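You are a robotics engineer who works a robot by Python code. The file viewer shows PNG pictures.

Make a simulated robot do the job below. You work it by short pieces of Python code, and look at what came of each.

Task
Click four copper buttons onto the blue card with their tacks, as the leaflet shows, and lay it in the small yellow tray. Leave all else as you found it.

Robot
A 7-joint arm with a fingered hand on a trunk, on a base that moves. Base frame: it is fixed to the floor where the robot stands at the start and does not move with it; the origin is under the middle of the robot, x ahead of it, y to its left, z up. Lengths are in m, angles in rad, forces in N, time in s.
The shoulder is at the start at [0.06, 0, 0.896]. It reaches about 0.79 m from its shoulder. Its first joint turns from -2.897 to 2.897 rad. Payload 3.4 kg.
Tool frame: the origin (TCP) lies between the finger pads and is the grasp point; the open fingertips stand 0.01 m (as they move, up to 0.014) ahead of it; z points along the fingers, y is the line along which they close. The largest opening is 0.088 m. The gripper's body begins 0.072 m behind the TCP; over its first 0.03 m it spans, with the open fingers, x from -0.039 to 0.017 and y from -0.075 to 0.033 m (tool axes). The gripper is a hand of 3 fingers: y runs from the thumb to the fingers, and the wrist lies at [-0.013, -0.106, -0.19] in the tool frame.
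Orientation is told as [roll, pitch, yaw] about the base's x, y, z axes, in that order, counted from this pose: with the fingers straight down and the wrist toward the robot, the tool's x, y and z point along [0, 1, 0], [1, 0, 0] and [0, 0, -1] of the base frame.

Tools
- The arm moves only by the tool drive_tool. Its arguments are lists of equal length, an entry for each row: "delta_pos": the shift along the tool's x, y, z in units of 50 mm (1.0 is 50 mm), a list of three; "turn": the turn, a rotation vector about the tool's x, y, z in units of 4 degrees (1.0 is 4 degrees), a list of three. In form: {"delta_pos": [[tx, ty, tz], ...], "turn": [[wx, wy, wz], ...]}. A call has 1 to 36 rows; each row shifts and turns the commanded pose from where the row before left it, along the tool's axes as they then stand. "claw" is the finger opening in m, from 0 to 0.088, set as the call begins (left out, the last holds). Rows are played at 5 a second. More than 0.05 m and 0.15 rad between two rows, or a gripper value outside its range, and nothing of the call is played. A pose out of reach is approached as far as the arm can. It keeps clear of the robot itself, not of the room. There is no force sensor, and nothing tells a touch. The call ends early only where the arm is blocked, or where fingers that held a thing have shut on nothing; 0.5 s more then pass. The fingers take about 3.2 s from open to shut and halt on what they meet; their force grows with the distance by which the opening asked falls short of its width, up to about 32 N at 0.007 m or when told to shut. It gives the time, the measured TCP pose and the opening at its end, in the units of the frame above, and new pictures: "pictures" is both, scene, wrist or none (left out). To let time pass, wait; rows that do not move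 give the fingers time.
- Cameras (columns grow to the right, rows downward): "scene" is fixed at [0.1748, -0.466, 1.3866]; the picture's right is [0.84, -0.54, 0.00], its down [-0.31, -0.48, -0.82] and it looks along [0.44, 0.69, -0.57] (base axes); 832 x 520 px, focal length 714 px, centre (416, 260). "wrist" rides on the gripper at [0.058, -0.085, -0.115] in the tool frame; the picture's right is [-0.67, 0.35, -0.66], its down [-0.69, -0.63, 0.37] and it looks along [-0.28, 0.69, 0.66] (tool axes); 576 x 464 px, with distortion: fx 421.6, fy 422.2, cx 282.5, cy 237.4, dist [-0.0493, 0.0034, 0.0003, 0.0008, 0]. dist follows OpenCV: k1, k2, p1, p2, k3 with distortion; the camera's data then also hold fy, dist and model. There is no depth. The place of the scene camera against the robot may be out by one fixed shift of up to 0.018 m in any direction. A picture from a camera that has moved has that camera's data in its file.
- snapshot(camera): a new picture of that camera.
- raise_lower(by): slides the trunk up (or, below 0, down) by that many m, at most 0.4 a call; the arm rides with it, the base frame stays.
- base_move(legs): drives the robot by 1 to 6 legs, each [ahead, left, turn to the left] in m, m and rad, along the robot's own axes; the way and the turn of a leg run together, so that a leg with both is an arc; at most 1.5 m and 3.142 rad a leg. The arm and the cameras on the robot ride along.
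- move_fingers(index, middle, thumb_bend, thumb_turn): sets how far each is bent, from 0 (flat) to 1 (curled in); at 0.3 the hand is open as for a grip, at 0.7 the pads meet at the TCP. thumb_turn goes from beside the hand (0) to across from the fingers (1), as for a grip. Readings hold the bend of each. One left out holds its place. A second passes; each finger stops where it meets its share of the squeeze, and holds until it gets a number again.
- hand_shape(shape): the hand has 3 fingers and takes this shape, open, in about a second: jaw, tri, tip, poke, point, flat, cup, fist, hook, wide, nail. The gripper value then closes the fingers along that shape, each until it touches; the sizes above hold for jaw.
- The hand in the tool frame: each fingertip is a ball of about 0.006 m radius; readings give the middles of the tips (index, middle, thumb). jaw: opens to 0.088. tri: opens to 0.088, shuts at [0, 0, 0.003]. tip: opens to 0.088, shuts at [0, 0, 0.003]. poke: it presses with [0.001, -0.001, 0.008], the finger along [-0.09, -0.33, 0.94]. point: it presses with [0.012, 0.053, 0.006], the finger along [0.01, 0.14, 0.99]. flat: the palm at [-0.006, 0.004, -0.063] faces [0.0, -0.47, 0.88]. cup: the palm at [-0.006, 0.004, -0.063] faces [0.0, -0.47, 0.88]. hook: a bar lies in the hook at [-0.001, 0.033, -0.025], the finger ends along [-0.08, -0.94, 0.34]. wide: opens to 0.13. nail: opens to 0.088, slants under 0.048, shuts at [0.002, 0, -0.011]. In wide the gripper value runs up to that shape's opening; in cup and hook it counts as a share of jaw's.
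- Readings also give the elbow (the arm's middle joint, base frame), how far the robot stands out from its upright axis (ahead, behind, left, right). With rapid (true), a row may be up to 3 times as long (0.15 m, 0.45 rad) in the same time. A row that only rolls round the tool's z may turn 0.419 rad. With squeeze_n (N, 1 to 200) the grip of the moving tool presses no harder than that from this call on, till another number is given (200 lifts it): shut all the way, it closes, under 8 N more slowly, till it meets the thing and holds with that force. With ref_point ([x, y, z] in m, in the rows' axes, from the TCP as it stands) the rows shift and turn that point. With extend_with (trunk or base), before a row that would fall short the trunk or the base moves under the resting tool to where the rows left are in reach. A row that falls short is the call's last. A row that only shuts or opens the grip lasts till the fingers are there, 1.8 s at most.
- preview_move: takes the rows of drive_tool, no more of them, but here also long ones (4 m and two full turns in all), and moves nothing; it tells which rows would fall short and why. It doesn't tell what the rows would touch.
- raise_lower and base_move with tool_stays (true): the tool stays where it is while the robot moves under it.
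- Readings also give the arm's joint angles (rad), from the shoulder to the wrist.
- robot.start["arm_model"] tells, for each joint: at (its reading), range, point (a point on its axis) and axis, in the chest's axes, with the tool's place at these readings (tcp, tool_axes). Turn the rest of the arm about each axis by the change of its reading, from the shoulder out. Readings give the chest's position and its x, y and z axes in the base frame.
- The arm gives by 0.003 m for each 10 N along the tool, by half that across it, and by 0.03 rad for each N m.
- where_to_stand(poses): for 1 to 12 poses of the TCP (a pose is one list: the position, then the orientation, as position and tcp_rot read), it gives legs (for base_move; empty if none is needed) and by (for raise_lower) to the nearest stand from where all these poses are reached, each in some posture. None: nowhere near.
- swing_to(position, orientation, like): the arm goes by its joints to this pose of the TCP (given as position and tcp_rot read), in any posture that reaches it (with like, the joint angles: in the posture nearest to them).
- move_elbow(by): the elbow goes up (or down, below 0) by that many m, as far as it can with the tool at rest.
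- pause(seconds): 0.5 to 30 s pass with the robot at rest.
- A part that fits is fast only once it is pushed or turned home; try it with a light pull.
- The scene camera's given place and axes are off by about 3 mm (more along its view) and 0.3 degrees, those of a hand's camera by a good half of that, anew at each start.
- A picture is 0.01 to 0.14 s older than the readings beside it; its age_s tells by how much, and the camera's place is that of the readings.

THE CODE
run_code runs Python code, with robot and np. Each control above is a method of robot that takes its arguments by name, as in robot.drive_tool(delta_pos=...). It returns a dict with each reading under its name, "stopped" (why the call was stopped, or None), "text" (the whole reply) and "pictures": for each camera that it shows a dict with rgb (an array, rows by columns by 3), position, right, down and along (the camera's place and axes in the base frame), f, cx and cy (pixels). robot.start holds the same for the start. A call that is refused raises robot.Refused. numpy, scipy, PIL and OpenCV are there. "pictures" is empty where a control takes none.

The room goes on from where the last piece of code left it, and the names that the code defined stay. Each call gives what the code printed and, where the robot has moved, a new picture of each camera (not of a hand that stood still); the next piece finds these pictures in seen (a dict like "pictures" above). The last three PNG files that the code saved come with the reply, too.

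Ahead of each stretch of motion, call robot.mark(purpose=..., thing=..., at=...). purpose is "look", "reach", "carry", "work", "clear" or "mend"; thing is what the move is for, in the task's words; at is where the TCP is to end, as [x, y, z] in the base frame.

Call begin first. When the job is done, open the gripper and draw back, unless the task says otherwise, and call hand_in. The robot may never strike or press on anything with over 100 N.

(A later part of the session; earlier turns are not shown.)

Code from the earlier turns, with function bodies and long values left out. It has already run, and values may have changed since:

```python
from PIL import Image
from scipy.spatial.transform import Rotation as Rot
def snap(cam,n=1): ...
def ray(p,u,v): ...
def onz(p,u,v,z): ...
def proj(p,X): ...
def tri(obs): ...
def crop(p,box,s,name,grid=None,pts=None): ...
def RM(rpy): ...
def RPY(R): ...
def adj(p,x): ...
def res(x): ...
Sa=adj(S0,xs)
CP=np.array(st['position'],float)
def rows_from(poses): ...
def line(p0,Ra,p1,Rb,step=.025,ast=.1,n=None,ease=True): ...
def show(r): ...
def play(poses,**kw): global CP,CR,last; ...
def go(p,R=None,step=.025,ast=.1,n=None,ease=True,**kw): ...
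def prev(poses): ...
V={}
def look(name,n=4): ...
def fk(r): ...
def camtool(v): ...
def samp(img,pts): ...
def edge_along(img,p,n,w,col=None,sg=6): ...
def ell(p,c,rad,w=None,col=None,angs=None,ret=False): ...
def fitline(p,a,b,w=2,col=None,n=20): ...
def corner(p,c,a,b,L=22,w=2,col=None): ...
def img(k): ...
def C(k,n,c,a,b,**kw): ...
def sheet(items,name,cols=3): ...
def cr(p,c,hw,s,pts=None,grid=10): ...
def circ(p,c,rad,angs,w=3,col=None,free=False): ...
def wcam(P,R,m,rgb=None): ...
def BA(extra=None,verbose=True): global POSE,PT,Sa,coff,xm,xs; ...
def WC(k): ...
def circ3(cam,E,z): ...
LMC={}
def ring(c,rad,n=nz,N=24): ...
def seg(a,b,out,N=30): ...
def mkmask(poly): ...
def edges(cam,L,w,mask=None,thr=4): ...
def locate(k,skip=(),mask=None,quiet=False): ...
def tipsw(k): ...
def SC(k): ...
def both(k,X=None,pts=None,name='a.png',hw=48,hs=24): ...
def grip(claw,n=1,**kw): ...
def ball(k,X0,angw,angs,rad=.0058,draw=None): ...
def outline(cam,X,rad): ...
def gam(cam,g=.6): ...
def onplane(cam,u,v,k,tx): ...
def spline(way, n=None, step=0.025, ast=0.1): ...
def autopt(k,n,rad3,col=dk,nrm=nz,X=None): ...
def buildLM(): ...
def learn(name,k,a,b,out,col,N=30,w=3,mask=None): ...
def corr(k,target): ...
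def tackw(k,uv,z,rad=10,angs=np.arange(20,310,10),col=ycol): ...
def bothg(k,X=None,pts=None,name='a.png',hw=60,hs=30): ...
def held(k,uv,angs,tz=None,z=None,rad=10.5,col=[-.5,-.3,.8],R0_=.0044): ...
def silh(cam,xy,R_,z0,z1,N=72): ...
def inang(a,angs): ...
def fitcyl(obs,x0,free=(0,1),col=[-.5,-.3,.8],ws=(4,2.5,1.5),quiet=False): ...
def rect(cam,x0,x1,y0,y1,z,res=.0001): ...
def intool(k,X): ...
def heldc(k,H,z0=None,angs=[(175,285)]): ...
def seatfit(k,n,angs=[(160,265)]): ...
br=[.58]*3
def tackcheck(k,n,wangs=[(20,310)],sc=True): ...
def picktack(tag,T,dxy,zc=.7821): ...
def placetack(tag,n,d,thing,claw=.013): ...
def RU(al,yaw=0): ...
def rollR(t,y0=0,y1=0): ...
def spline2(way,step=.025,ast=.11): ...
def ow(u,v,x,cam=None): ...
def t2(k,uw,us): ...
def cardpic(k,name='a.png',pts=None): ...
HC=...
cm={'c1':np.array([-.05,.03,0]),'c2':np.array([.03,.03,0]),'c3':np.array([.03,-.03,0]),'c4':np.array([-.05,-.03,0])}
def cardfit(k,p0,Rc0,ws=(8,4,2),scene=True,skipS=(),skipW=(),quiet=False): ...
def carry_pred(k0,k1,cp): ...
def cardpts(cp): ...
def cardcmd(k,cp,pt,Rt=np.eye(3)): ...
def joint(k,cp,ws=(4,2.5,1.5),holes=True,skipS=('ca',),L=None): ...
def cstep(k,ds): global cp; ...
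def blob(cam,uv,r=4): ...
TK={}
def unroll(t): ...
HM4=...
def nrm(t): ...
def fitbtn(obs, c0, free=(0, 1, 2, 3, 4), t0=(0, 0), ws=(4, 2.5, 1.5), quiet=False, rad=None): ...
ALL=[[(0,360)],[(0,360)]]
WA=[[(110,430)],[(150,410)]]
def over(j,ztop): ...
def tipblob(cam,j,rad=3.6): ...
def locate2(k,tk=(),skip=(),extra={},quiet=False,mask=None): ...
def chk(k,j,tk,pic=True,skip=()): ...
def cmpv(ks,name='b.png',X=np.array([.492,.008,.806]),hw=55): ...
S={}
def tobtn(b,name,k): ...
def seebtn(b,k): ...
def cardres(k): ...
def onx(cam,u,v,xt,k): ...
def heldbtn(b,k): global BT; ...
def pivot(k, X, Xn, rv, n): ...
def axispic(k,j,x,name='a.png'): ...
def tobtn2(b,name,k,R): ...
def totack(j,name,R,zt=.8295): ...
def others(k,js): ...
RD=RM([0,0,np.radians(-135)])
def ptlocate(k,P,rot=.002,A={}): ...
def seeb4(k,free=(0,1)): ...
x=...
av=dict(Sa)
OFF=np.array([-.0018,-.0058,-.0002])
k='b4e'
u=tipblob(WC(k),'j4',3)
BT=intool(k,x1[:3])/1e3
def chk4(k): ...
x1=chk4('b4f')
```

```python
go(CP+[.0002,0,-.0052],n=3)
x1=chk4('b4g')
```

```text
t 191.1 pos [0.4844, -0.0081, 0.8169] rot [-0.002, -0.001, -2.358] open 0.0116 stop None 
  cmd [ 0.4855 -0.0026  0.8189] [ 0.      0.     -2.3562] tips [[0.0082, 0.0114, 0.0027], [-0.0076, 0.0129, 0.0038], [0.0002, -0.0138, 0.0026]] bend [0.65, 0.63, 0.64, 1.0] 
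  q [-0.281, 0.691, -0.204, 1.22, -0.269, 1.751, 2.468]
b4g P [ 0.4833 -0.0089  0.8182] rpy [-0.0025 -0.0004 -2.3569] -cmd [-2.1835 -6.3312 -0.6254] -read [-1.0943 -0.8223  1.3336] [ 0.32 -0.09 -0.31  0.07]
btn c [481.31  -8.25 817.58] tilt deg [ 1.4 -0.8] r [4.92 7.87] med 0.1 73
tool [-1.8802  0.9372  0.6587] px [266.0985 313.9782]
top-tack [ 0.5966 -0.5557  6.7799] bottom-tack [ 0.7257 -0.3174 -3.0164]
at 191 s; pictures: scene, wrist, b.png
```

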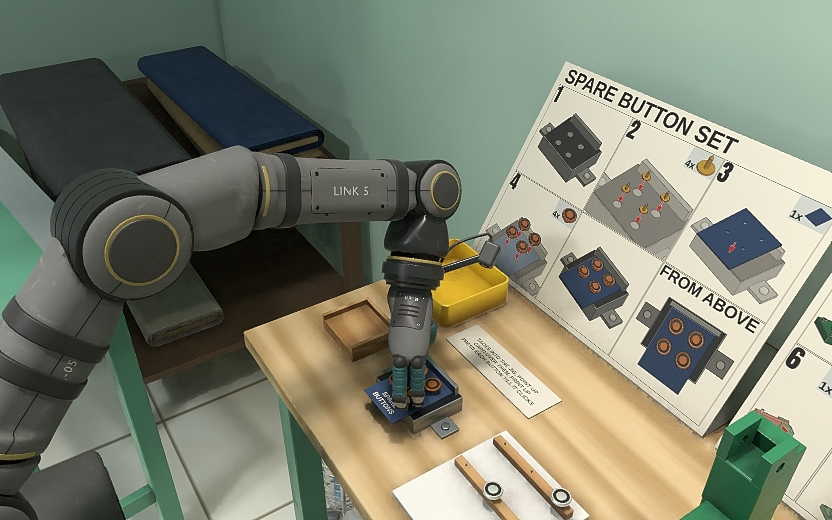

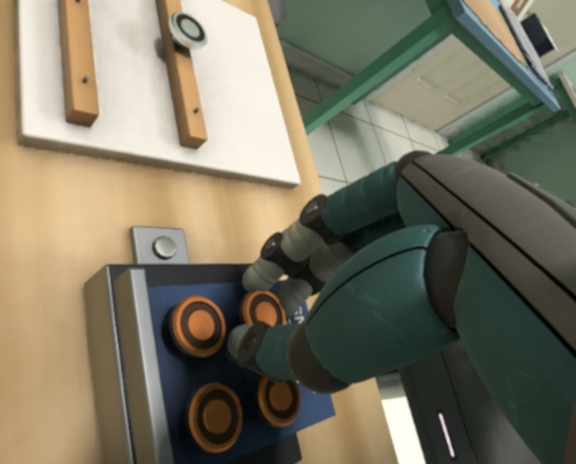

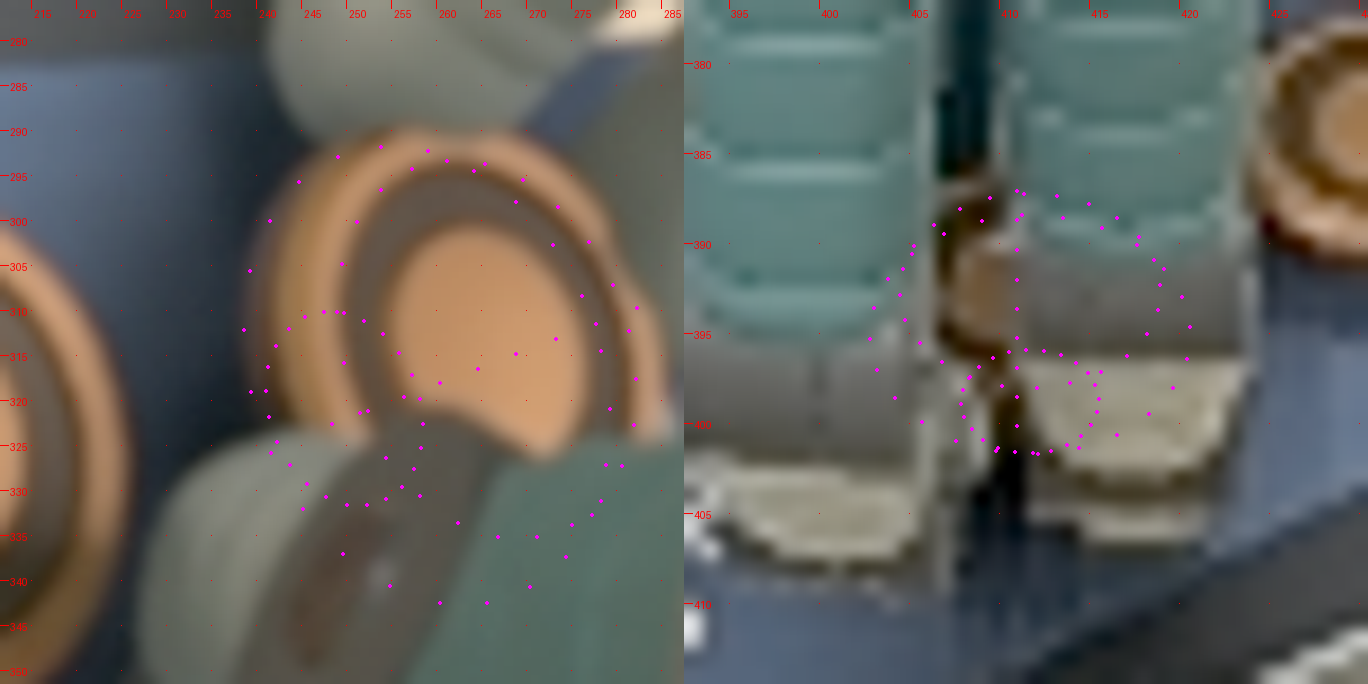

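```python
robot.mark(purpose='work',thing='fourth copper button',at=(POSE['b4g'][0]-[0,0,.003]).tolist())
for n,(a,b,o,col) in dict(jright=([.475,-.0315,.8049],[.522,-.0315,.8049],[0,-1,0],br)).items(): learn(n,'b4e',a,b,o,col,mask=HM4,w=4)
go(CP+[-.0002,.0003,-.0068],n=3,claw=0.0,squeeze_n=18)
k='b4h';look(k)
for kk in ['b4g','b4h']:
    locate2(kk);others(kk,['j2','j3']);cardres(kk)
    x1=fitbtn([(WC(kk),WA),(SC(kk),[[(100,260)],[(100,130),(235,260)]])],np.r_[TK['j4'][:2],.816]);print('tool',intool(kk,x1[:3]),'px',proj(WC(kk),x1[:3]))
axispic(k,'j4',x1,'b.png')
```

```text
jright [ 0.475  -0.0322  0.8049] [ 0.522  -0.0322  0.8049] 80 0.017705827048714717
t 192.2 pos [0.4819, -0.0067, 0.8149] rot [-0.001, 0.0, -2.358] open 0.011 stop None 
  cmd [ 0.4853 -0.0023  0.8121] [ 0.      0.     -2.3562] tips [[0.0075, 0.011, 0.0034], [-0.0071, 0.0113, 0.0037], [0.0001, -0.0126, 0.0021]] bend [0.66, 0.64, 0.64, 1.0] 
  q [-0.283, 0.691, -0.204, 1.229, -0.267, 1.74, 2.473]
b4g P [ 0.4835 -0.0088  0.8185] rpy [-0.0122  0.0016 -2.3624] -cmd [-2.0391 -6.1952 -0.3562] -read [-0.9499 -0.6862  1.6028] {'s1': -0.3, 'mfar': 0.6, 'mleft': 0.5, 'mnear': 0.2, 'mright': 1.1, 'fe_in': 0.2, 'fe_out': -0.0, 'jback': -0.0, 'jright': 0.4} {}
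b4g j2 xy at same z [0.16 0.05] or as height [ 0.01  0.07 -0.23]
b4g j3 xy at same z [-0.07 -0.02] or as height [-0.    0.    0.11]
b4g {'ca': [-0.42, -0.12, -0.2], 'cb': [0.83, 0.96, 0.94], 'cc': [-1.21, -0.86, 1.63], 'cd': [1.46, 1.26, 0.83]}
btn c [481.46  -8.11 817.87] tilt deg [ 2.  -0.5] r [4.92 7.87 4.96 7.84] med 0.1 100
tool [-1.8776  0.9408  0.6578] px [266.0989 313.9659]
b4h P [ 0.4829 -0.0078  0.816 ] rpy [-0.0118  0.0062 -2.3645] -cmd [-2.4344 -5.5143  3.9313] -read [ 0.9549 -1.1053  1.0903] {'s1': -0.3, 'mfar': 0.7, 'mleft': 0.5, 'mnear': 0.3, 'mright': 1.3, 'fe_in': 0.1, 'fe_out': -0.1, 'jback': -0.1, 'jright': 0.4} {}
b4h j2 xy at same z [-0.05  0.09] or as height [0.01 0.08 0.1 ]
b4h j3 xy at same z [-0.36  0.18] or as height [-0.06  0.25  0.46]
b4h {'ca': [-0.05, 0.12, -0.05], 'cb': [0.04, 0.27, 0.34], 'cc': [-1.24, -1.1, 0.88], 'cd': [1.55, 1.02, 0.85]}
btn c [482.43  -6.96 817.5 ] tilt deg [1. 0.] r [ 4.77  7.65  4.07 10.4 ] med 0.11 99
tool [-0.9192 -0.2934 -1.4933] px [266.7399 313.4086]
top-tack [1.7091 0.734  6.6962] bottom-tack [ 1.7054  0.9049 -3.1023]
at 193 s; pictures: scene, wrist, b.png
```

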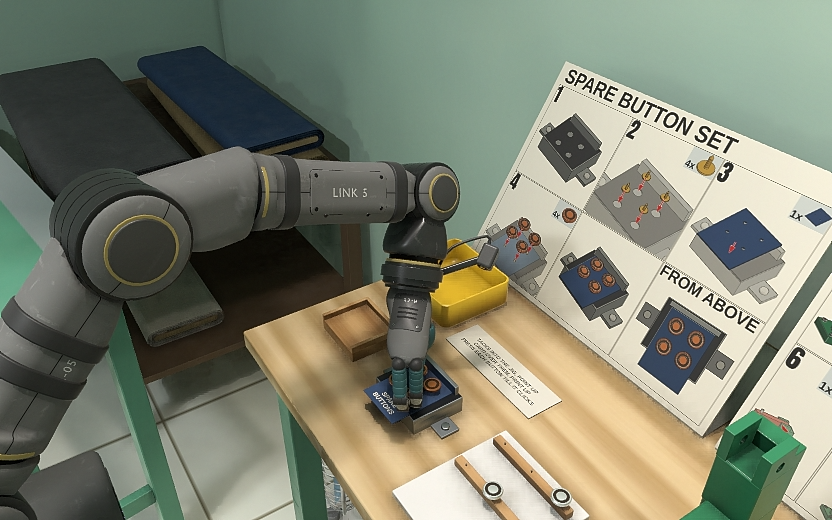

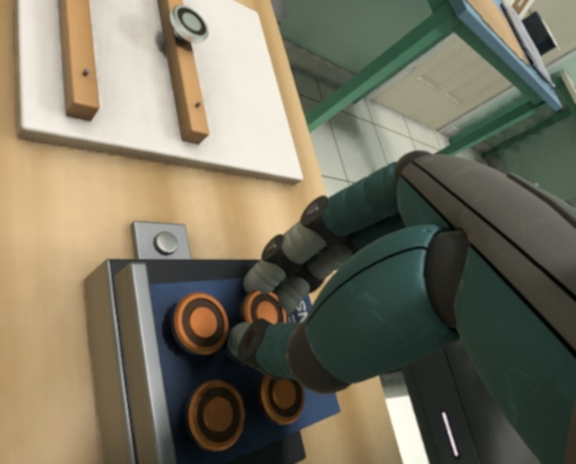

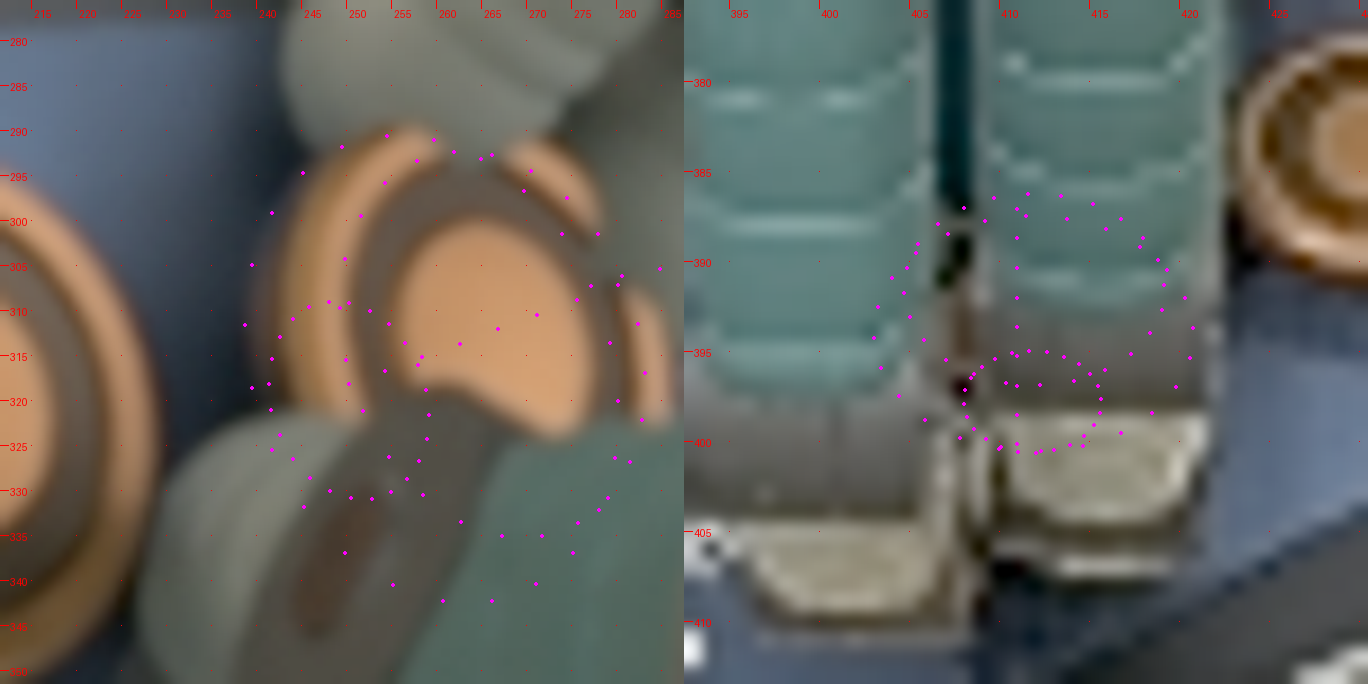

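```python
go(CP+[-.0005,0,.0115],n=4)
k='b4i';look(k);locate2(k)
cmpv(['b4h','b4i'])
crop(gam(WC(k)),(70,230,370,464),4,'a.png',grid=20)
```

```text
t 193.8 pos [0.4834, -0.0073, 0.8234] rot [-0.001, -0.001, -2.358] open 0.0101 stop None 
  cmd [ 0.4848 -0.0023  0.8236] [ 0.      0.     -2.3562] tips [[0.0075, 0.011, 0.0034], [-0.0084, 0.0128, 0.0041], [0.0003, -0.0128, 0.0029]] bend [0.65, 0.63, 0.65, 1.0] 
  q [-0.284, 0.682, -0.208, 1.213, -0.269, 1.765, 2.464]
b4i P [ 0.483  -0.0082  0.8243] rpy [-0.0107  0.0013 -2.3617] -cmd [-1.8383 -5.8806  0.7557] -read [-0.449  -0.8716  0.9147] {'s1': -0.3, 'mfar': 0.5, 'mleft': 0.5, 'mnear': 0.2, 'mright': 1.0, 'fe_in': 0.2, 'fe_out': -0.0, 'jback': 0.0, 'jright': 0.5} {}
at 195 s; pictures: scene, wrist, b.png, a.png
```

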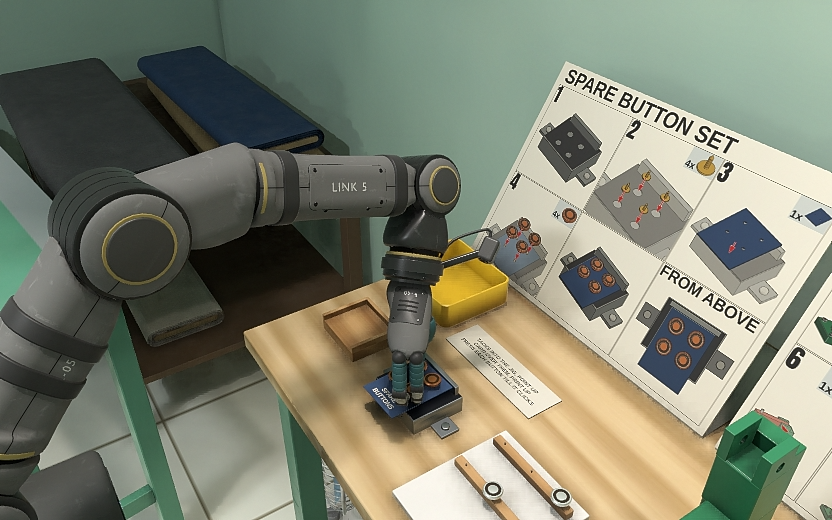

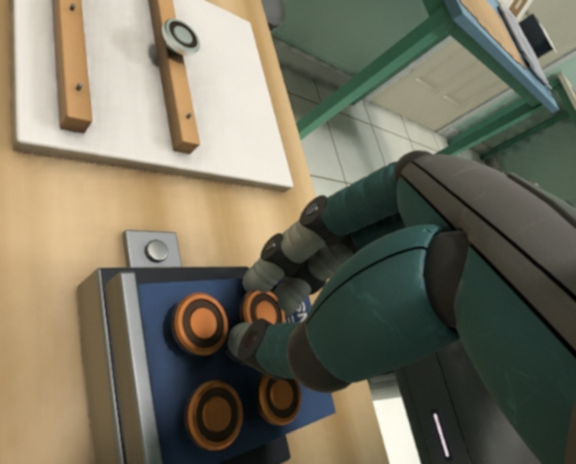

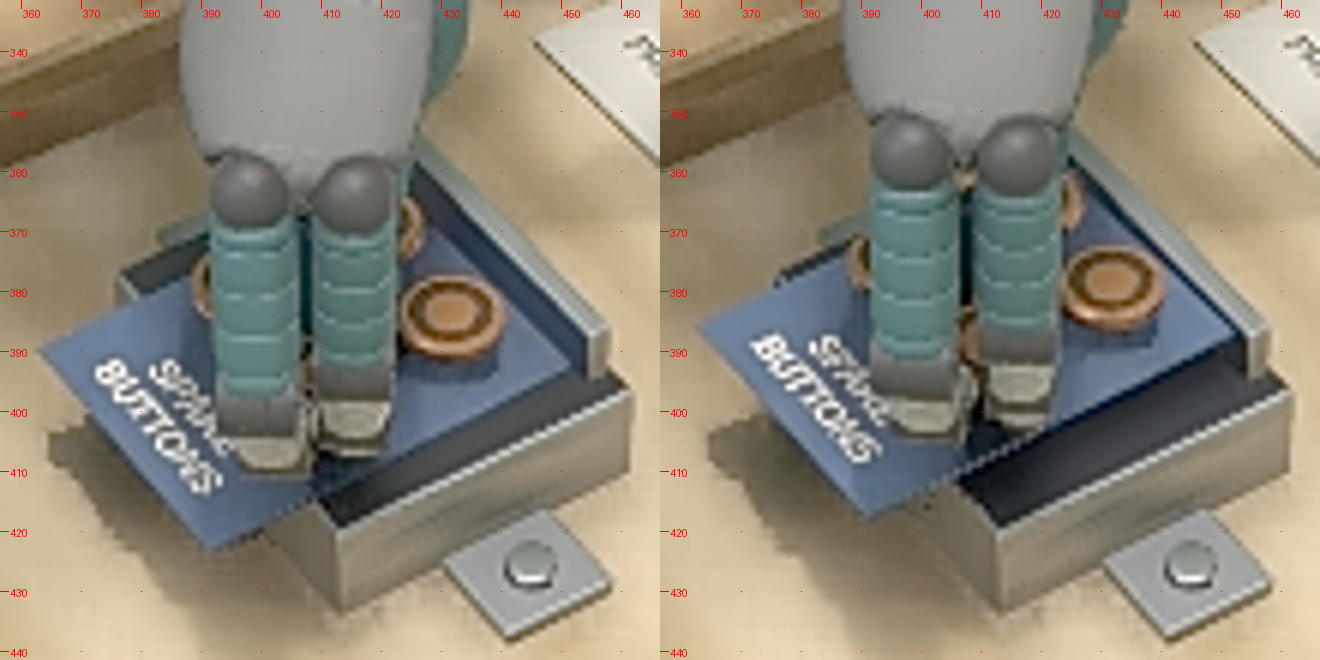

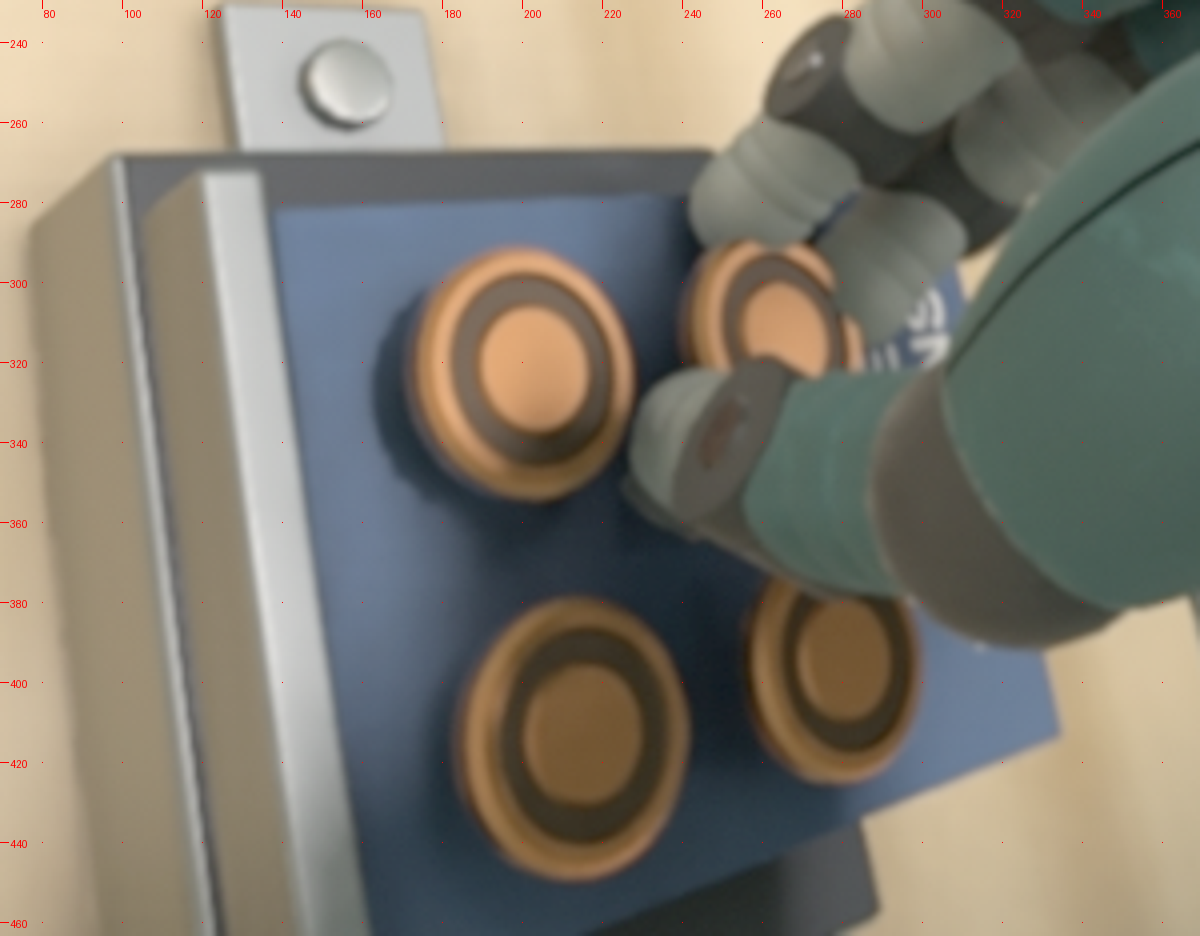

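```python
crop(gam(SC('b3h'),.8),(385,228,520,335),9,'a.png',grid=10)
print([k for k in ['start','card0','jig0'] if k in POSE])
sheet([Image.fromarray(V[k]['w']['rgb']) for k in ['start','card0','jig0','c1','t1a','t4h']],'b.png')
```

```text
['start', 'card0', 'jig0']
at 195 s; pictures: a.png, b.png
```

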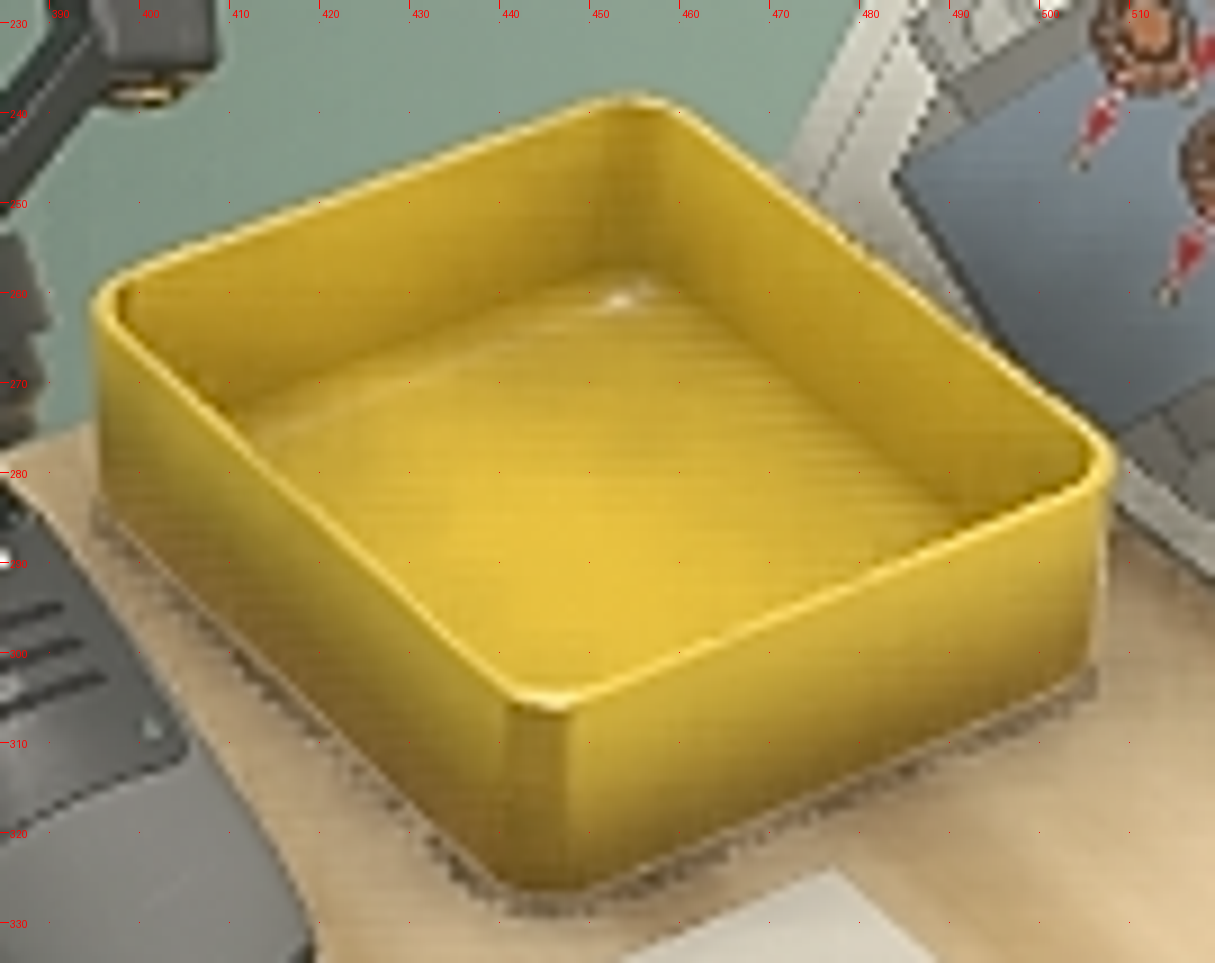

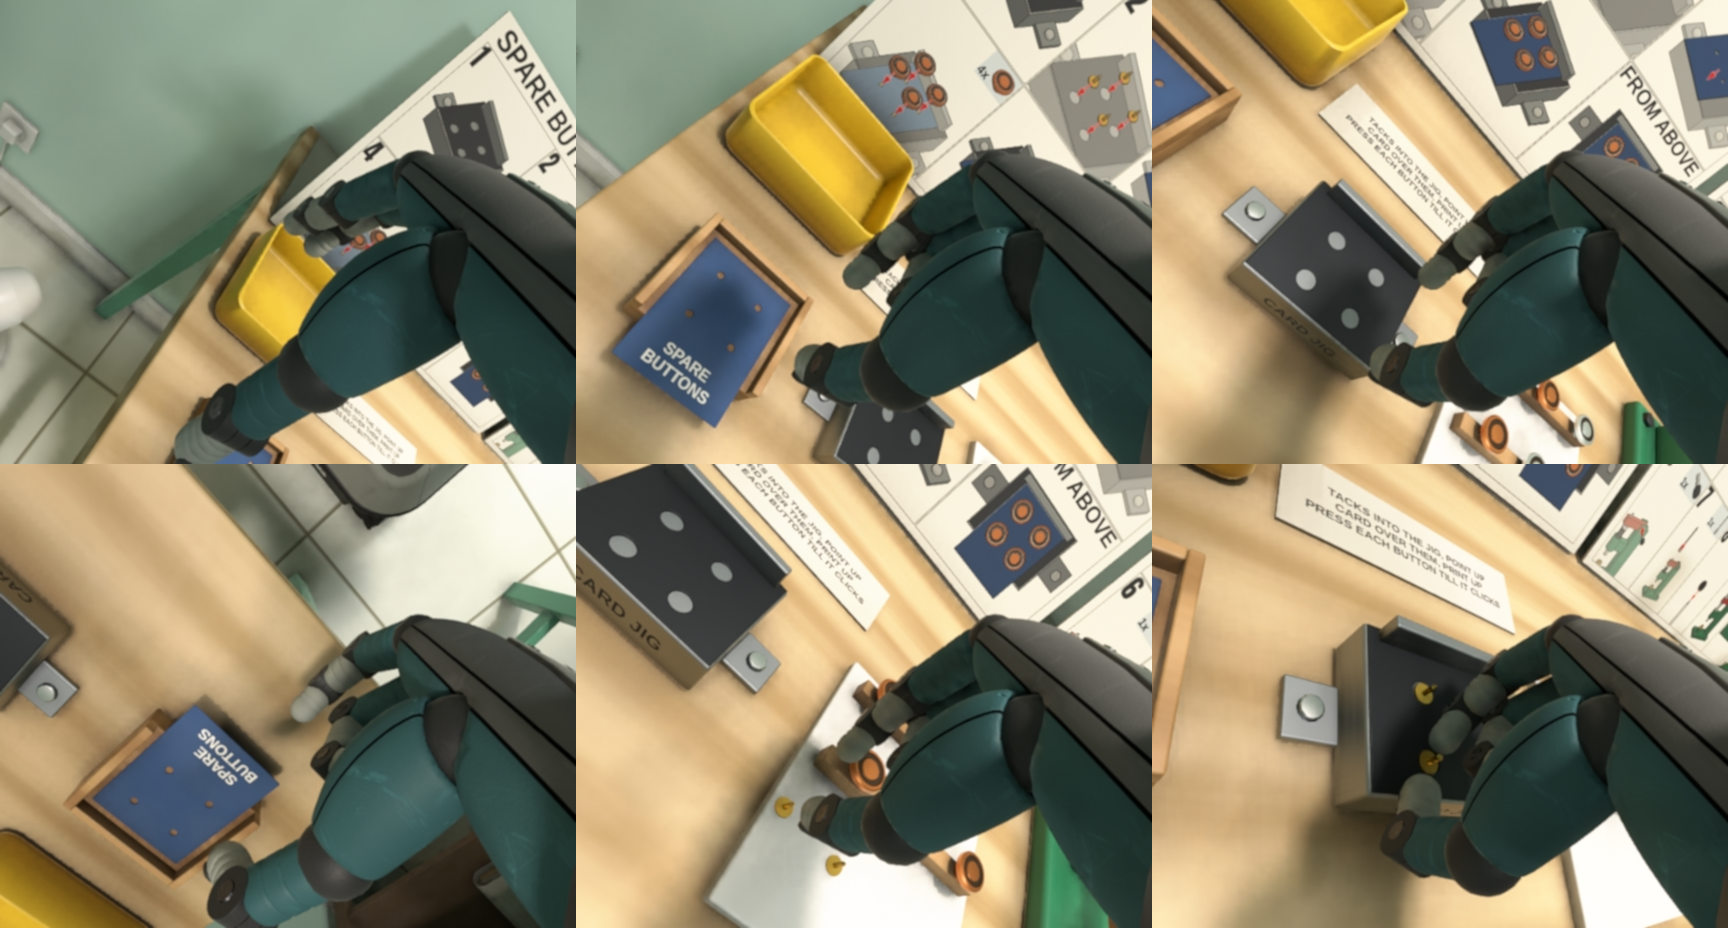

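```python
crop(gam(WC('card0'),.8),(140,45,345,265),5,'b.png',grid=10)
# rim centre line points in the scene picture
rim={'near':[(400,266.5),(420,285.2),(437,301.5)],'right':[(452,303.5),(475,293.6),(503,281.7)],'far':[(461,240.7),(483,257.5),(503,273.5)],'left':[(400,257.7),(425,248.3),(449,239.2)]}
for z in (.815,.82,.825):
    print(z,{n:np.array([onz(Sa,*p,z)[:2] for p in P]).round(4).tolist() for n,P in rim.items()})
print('foot',[onz(Sa,*p,.781).round(4) for p in [(400,288),(437,324.3),(451,325.7),(503,302)]])
```

```text
0.815 {'near': [[0.5979, 0.2022], [0.5976, 0.152], [0.5968, 0.1113]], 'right': [[0.6105, 0.0975], [0.6476, 0.0982], [0.6944, 0.0987]], 'far': [[0.7057, 0.2089], [0.7064, 0.1579], [0.706, 0.1132]], 'left': [[0.6091, 0.2201], [0.6513, 0.2207], [0.6934, 0.2215]]}
0.82 {'near': [[0.5943, 0.1963], [0.5939, 0.1464], [0.5931, 0.1061]], 'right': [[0.6067, 0.0925], [0.6435, 0.0931], [0.6899, 0.0936]], 'far': [[0.7011, 0.2029], [0.7018, 0.1523], [0.7014, 0.108]], 'left': [[0.6053, 0.214], [0.6471, 0.2146], [0.6889, 0.2153]]}
0.825 {'near': [[0.5906, 0.1903], [0.5902, 0.1409], [0.5895, 0.101]], 'right': [[0.603, 0.0874], [0.6393, 0.0881], [0.6853, 0.0886]], 'far': [[0.6964, 0.1968], [0.6972, 0.1468], [0.6968, 0.1028]], 'left': [[0.6016, 0.2078], [0.643, 0.2084], [0.6844, 0.2092]]}
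foot [array([0.5957, 0.1992, 0.781 ]), array([0.5947, 0.1071, 0.781 ]), array([0.6084, 0.0949, 0.781 ]), array([0.6962, 0.097 , 0.781 ])]
at 195 s; pictures: b.png
```

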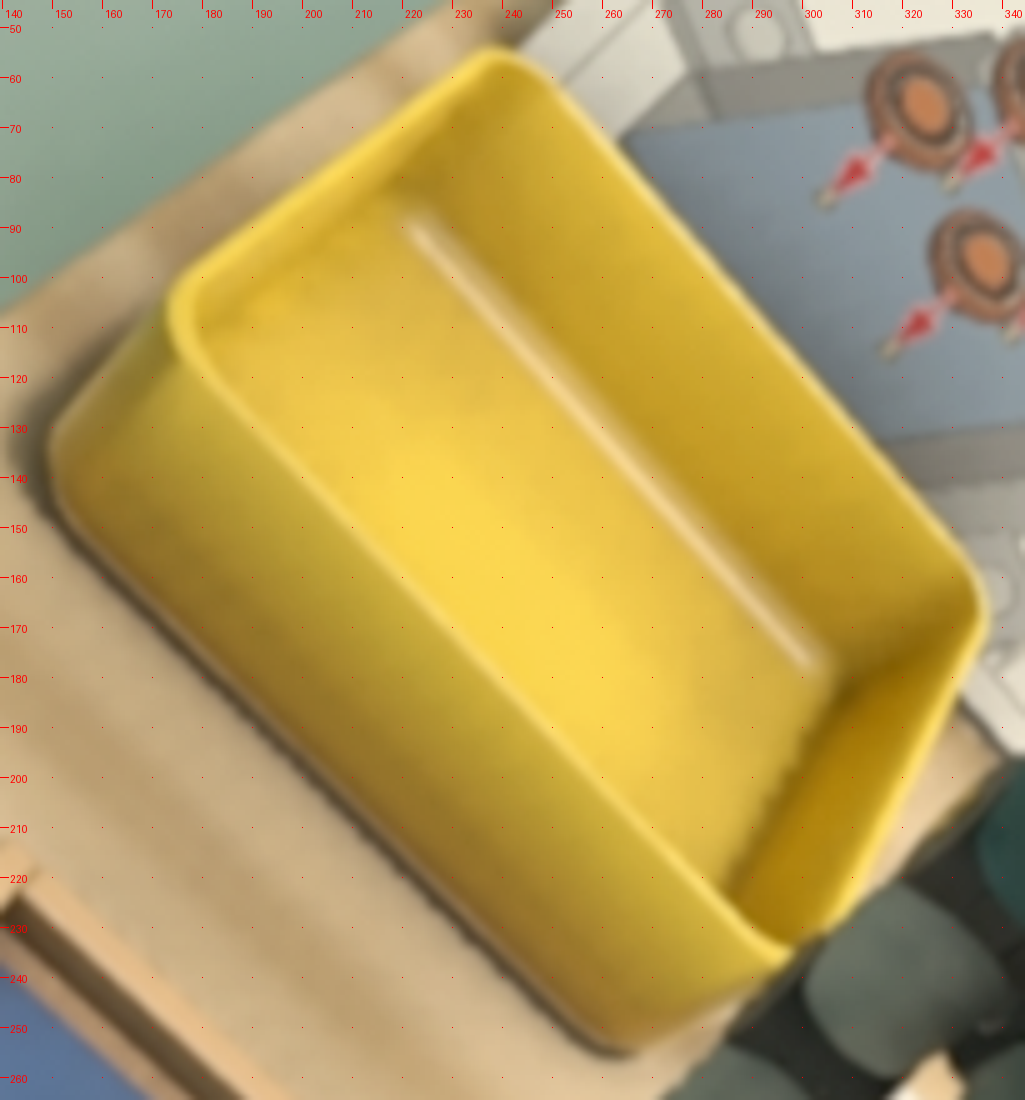

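```python
rimw={'near':[(183,121.5),(230,170),(285,226.5)],'right':[(310,222),(330,183)],'far':[(255,66),(290,107),(328,152)],'left':[(182,96),(230,60)]}
for z in (.812,.816,.82):
    print(z,{n:np.array([onz(WC('card0'),*p,z)[:2] for p in P]).round(4).tolist() for n,P in rimw.items()})
TC=np.array([.6512,.1585])
# card centre relative to the held button, in the card's present attitude
cj=np.array([.004,.014,0])
for turn in (90,110,135,180):
    Q=Rot.from_rotvec([0,0,np.radians(turn)]).as_matrix();R=Q@RD
    p=np.r_[TC,.796]-Q@cj-R@BT-OFF
    print(turn,p)
    prev([(CP+[0,0,.03],RD),((CP+p)/2*[1,1,0]+[0,0,.865],Rot.from_rotvec([0,0,np.radians(turn*.7)]).as_matrix()@RD),(p+[0,0,.06],R),(p,R)])
```

```text
0.812 {'near': [[0.6032, 0.2023], [0.6034, 0.1587], [0.604, 0.103]], 'right': [[0.6281, 0.0868], [0.6842, 0.0864]], 'far': [[0.7166, 0.1991], [0.716, 0.1543], [0.715, 0.1022]], 'left': [[0.6201, 0.2153], [0.6937, 0.215]]}
0.816 {'near': [[0.5988, 0.202], [0.599, 0.1593], [0.5995, 0.1047]], 'right': [[0.6232, 0.0888], [0.6781, 0.0884]], 'far': [[0.7098, 0.1988], [0.7092, 0.1549], [0.7083, 0.1039]], 'left': [[0.6154, 0.2147], [0.6875, 0.2144]]}
0.82 {'near': [[0.5944, 0.2016], [0.5946, 0.1598], [0.5951, 0.1064]], 'right': [[0.6183, 0.0908], [0.6721, 0.0904]], 'far': [[0.7031, 0.1986], [0.7025, 0.1556], [0.7016, 0.1056]], 'left': [[0.6106, 0.214], [0.6812, 0.2138]]}
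90 [0.6679 0.1624 0.7969]
would fall short: row 3, 4 (row 3: the arm is stretched; short by 0.02 m and 0.07 rad; another posture of the arm reaches the last pose; with extend_with the robot looks for a place from which the rows are in reach)
fingertips at the last pose, as now bent (base frame): [[0.678, 0.155, 0.793], [0.67, 0.144, 0.792], [0.656, 0.167, 0.793]]
110 [0.6677 0.1676 0.7969]
every row is in reach
fingertips at the last pose, as now bent (base frame): [[0.678, 0.165, 0.793], [0.674, 0.151, 0.792], [0.653, 0.169, 0.793]]
135 [0.6649 0.1735 0.7969]
every row is in reach
fingertips at the last pose, as now bent (base frame): [[0.673, 0.176, 0.793], [0.675, 0.162, 0.792], [0.649, 0.169, 0.793]]
180 [0.6549 0.1792 0.7969]
every row is in reach
fingertips at the last pose, as now bent (base frame): [[0.655, 0.188, 0.793], [0.666, 0.179, 0.792], [0.643, 0.166, 0.793]]
at 197 s; pictures: scene, wrist
```

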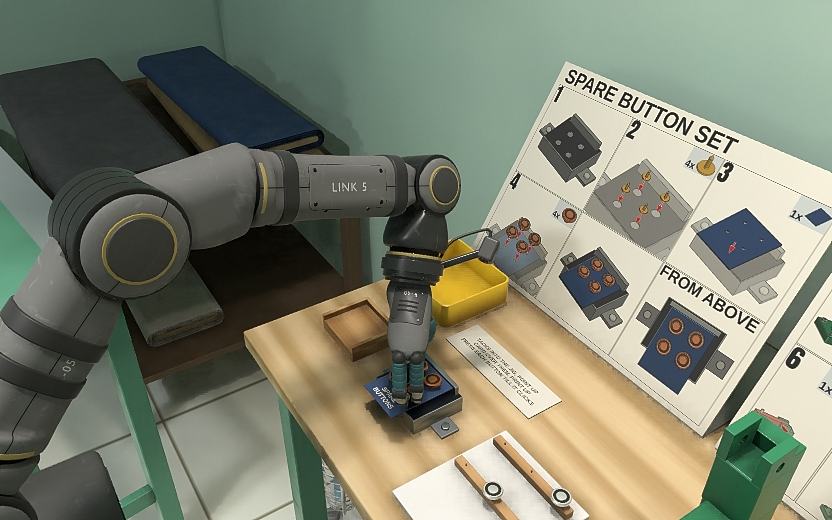

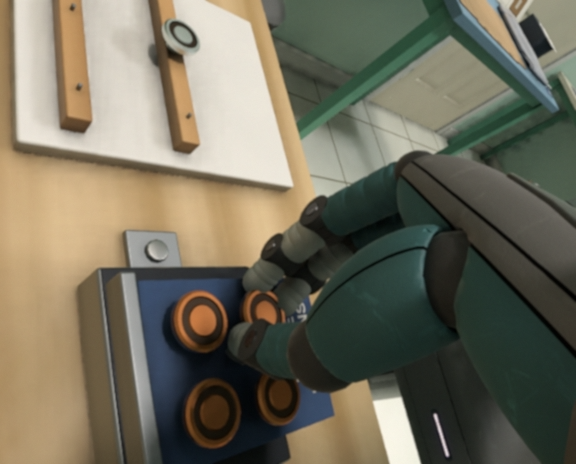

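```python
Rz=lambda a:Rot.from_rotvec([0,0,np.radians(a)]).as_matrix()
RT=Rz(91)@RD
pT=np.array([.653,.148,.797]);cT=pT+[.001,.004,0]
robot.mark(purpose='carry',thing='blue card with four buttons',at=pT.tolist())
def ok(poses):
    dp,tr=rows_from(poses);t=robot.preview_move(delta_pos=dp,turn=tr)['text'];print(t[:110]);return t.startswith('every row')
mid=np.array([.555,.075,.86])
by=None
for b in (0,.05,.08):
    dz=np.array([0,0,-b])
    if ok([(mid+dz,Rz(60)@RD),(cT+[.012,.004,.052]+dz,RT),(cT+[.012,.004,0]+dz,RT)]): by=b;break
print('trunk',by)
if by is not None:
    if by:
        last=robot.raise_lower(by=by);show(last);CP=CP+[0,0,by]
        W=spline([(np.r_[mid[:2],(CP[2]+.858)/2],Rz(55)@RD),(cT+[0,0,.052],RT)])
    else:
        W=spline([(CP+[0,0,.02],RD,2),(mid,Rz(55)@RD),(cT+[0,0,.052],RT)])
    print(len(W));play(W)
    look('tr1',2)
```

```text
every row is in reach
fingertips at the last pose, as now bent (base frame): [[0.676, 0.149, 0.793], [0.668, 0
trunk 0
21
t 202.3 pos [0.6528, 0.1491, 0.8487] rot [0.0, 0.0, -0.769] open 0.0102 stop None 
  cmd [0.654 0.152 0.849] [ 0.      0.     -0.7679] tips [[0.0075, 0.011, 0.0034], [-0.0077, 0.0133, 0.0038], [0.0003, -0.0128, 0.0029]] bend [0.65, 0.63, 0.65, 1.0] 
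  q [-0.391, 1.005, 0.024, 0.572, -0.628, 1.33, 1.251]
at 203 s; pictures: scene, wrist
```

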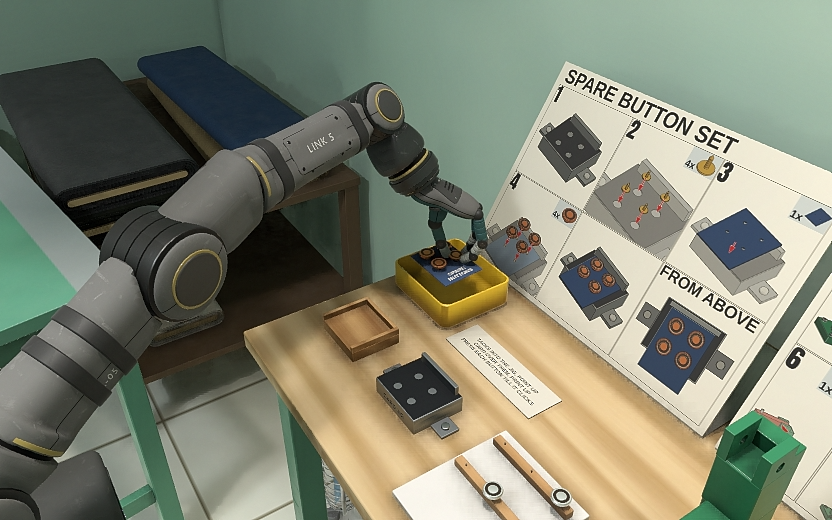

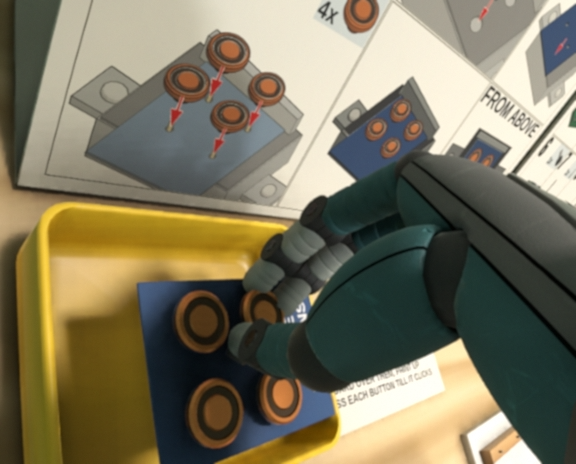

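```python
k='tr1';POSE[k]=(np.array(V[k]['r']['position'])+[0,-.0005,.0007],RM(V[k]['r']['tcp_rot']))
bt=POSE[k][0]+POSE[k][1]@BT;Q=Rz(92)
cc=np.array([bt+Q@(cm[n]-HC['j4'])-[0,0,.0102] for n in cm]);print(cc)
def boxpts(z,ins=0):
    a,b,c,d=.595+ins,.7025-ins,.093+ins,.215-ins;t=np.linspace(.1,.9,12)
    return np.array([[a+(b-a)*s,y,z] for s in t for y in (c,d)]+[[x,c+(d-c)*s,z] for s in t for x in (a,b)])
pts=np.r_[cc,boxpts(.819),boxpts(.784,.007)]
sheet([crop(gam(WC(k),.8),(0,180,380,464),2.5,'/tmp/x.bmp',pts=proj(WC(k),pts)),crop(gam(SC(k),.8),(385,215,520,330),6.2,'/tmp/x.bmp',pts=proj(Sa,pts))],'a.png')
```

```text
[[0.6092 0.109  0.8385]
 [0.6064 0.1889 0.8385]
 [0.6664 0.191  0.8385]
 [0.6692 0.1111 0.8385]]
at 203 s; pictures: a.png
```

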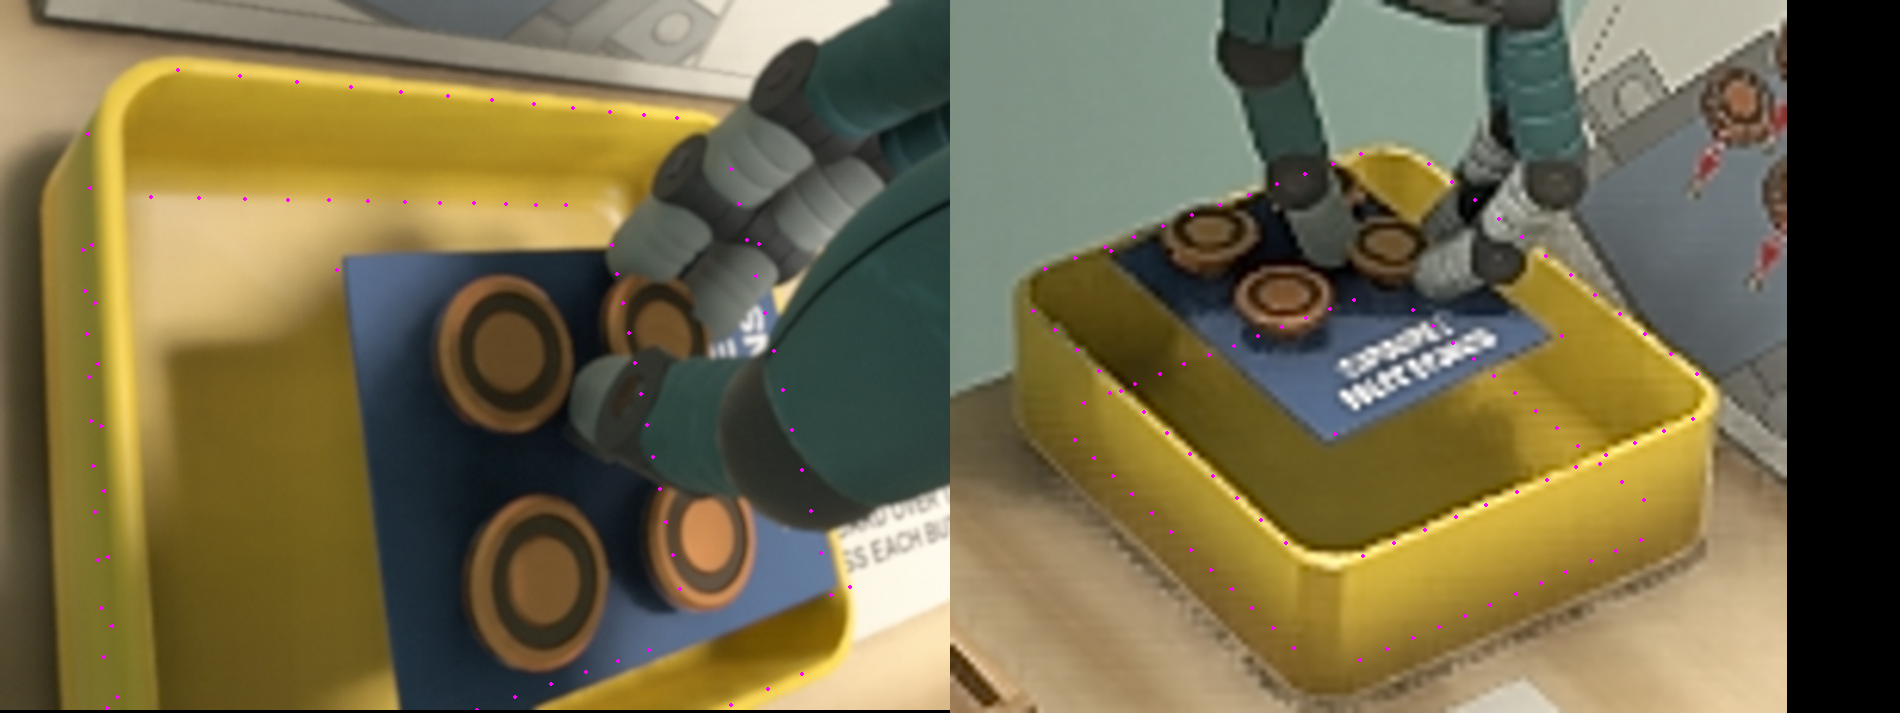

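```python
go(np.r_[CP[:2]+[.0015,.001],.7985],n=7)
k='tr2';look(k,2);POSE[k]=(np.array(V[k]['r']['position'])+[0,-.0005,.0007],RM(V[k]['r']['tcp_rot']))
def traypic(k,name='a.png'): sheet([crop(gam(WC(k),.7),(0,150,380,464),2.4,'/tmp/x.bmp'),crop(gam(SC(k),.7),(385,215,520,330),6.5,'/tmp/x.bmp')],name)
traypic(k)
```

```text
t 206.9 pos [0.6527, 0.1483, 0.7983] rot [0.0, -0.002, -0.769] open 0.0102 stop None 
  cmd [0.6555 0.153  0.7985] [ 0.      0.     -0.7679] tips [[0.0078, 0.0095, 0.0041], [-0.0067, 0.0127, 0.0036], [0.0001, -0.0135, 0.0029]] bend [0.67, 0.64, 0.65, 1.0] 
  q [-0.393, 1.007, 0.002, 0.733, -0.639, 1.192, 1.344]
at 207 s; pictures: scene, wrist, a.png
```

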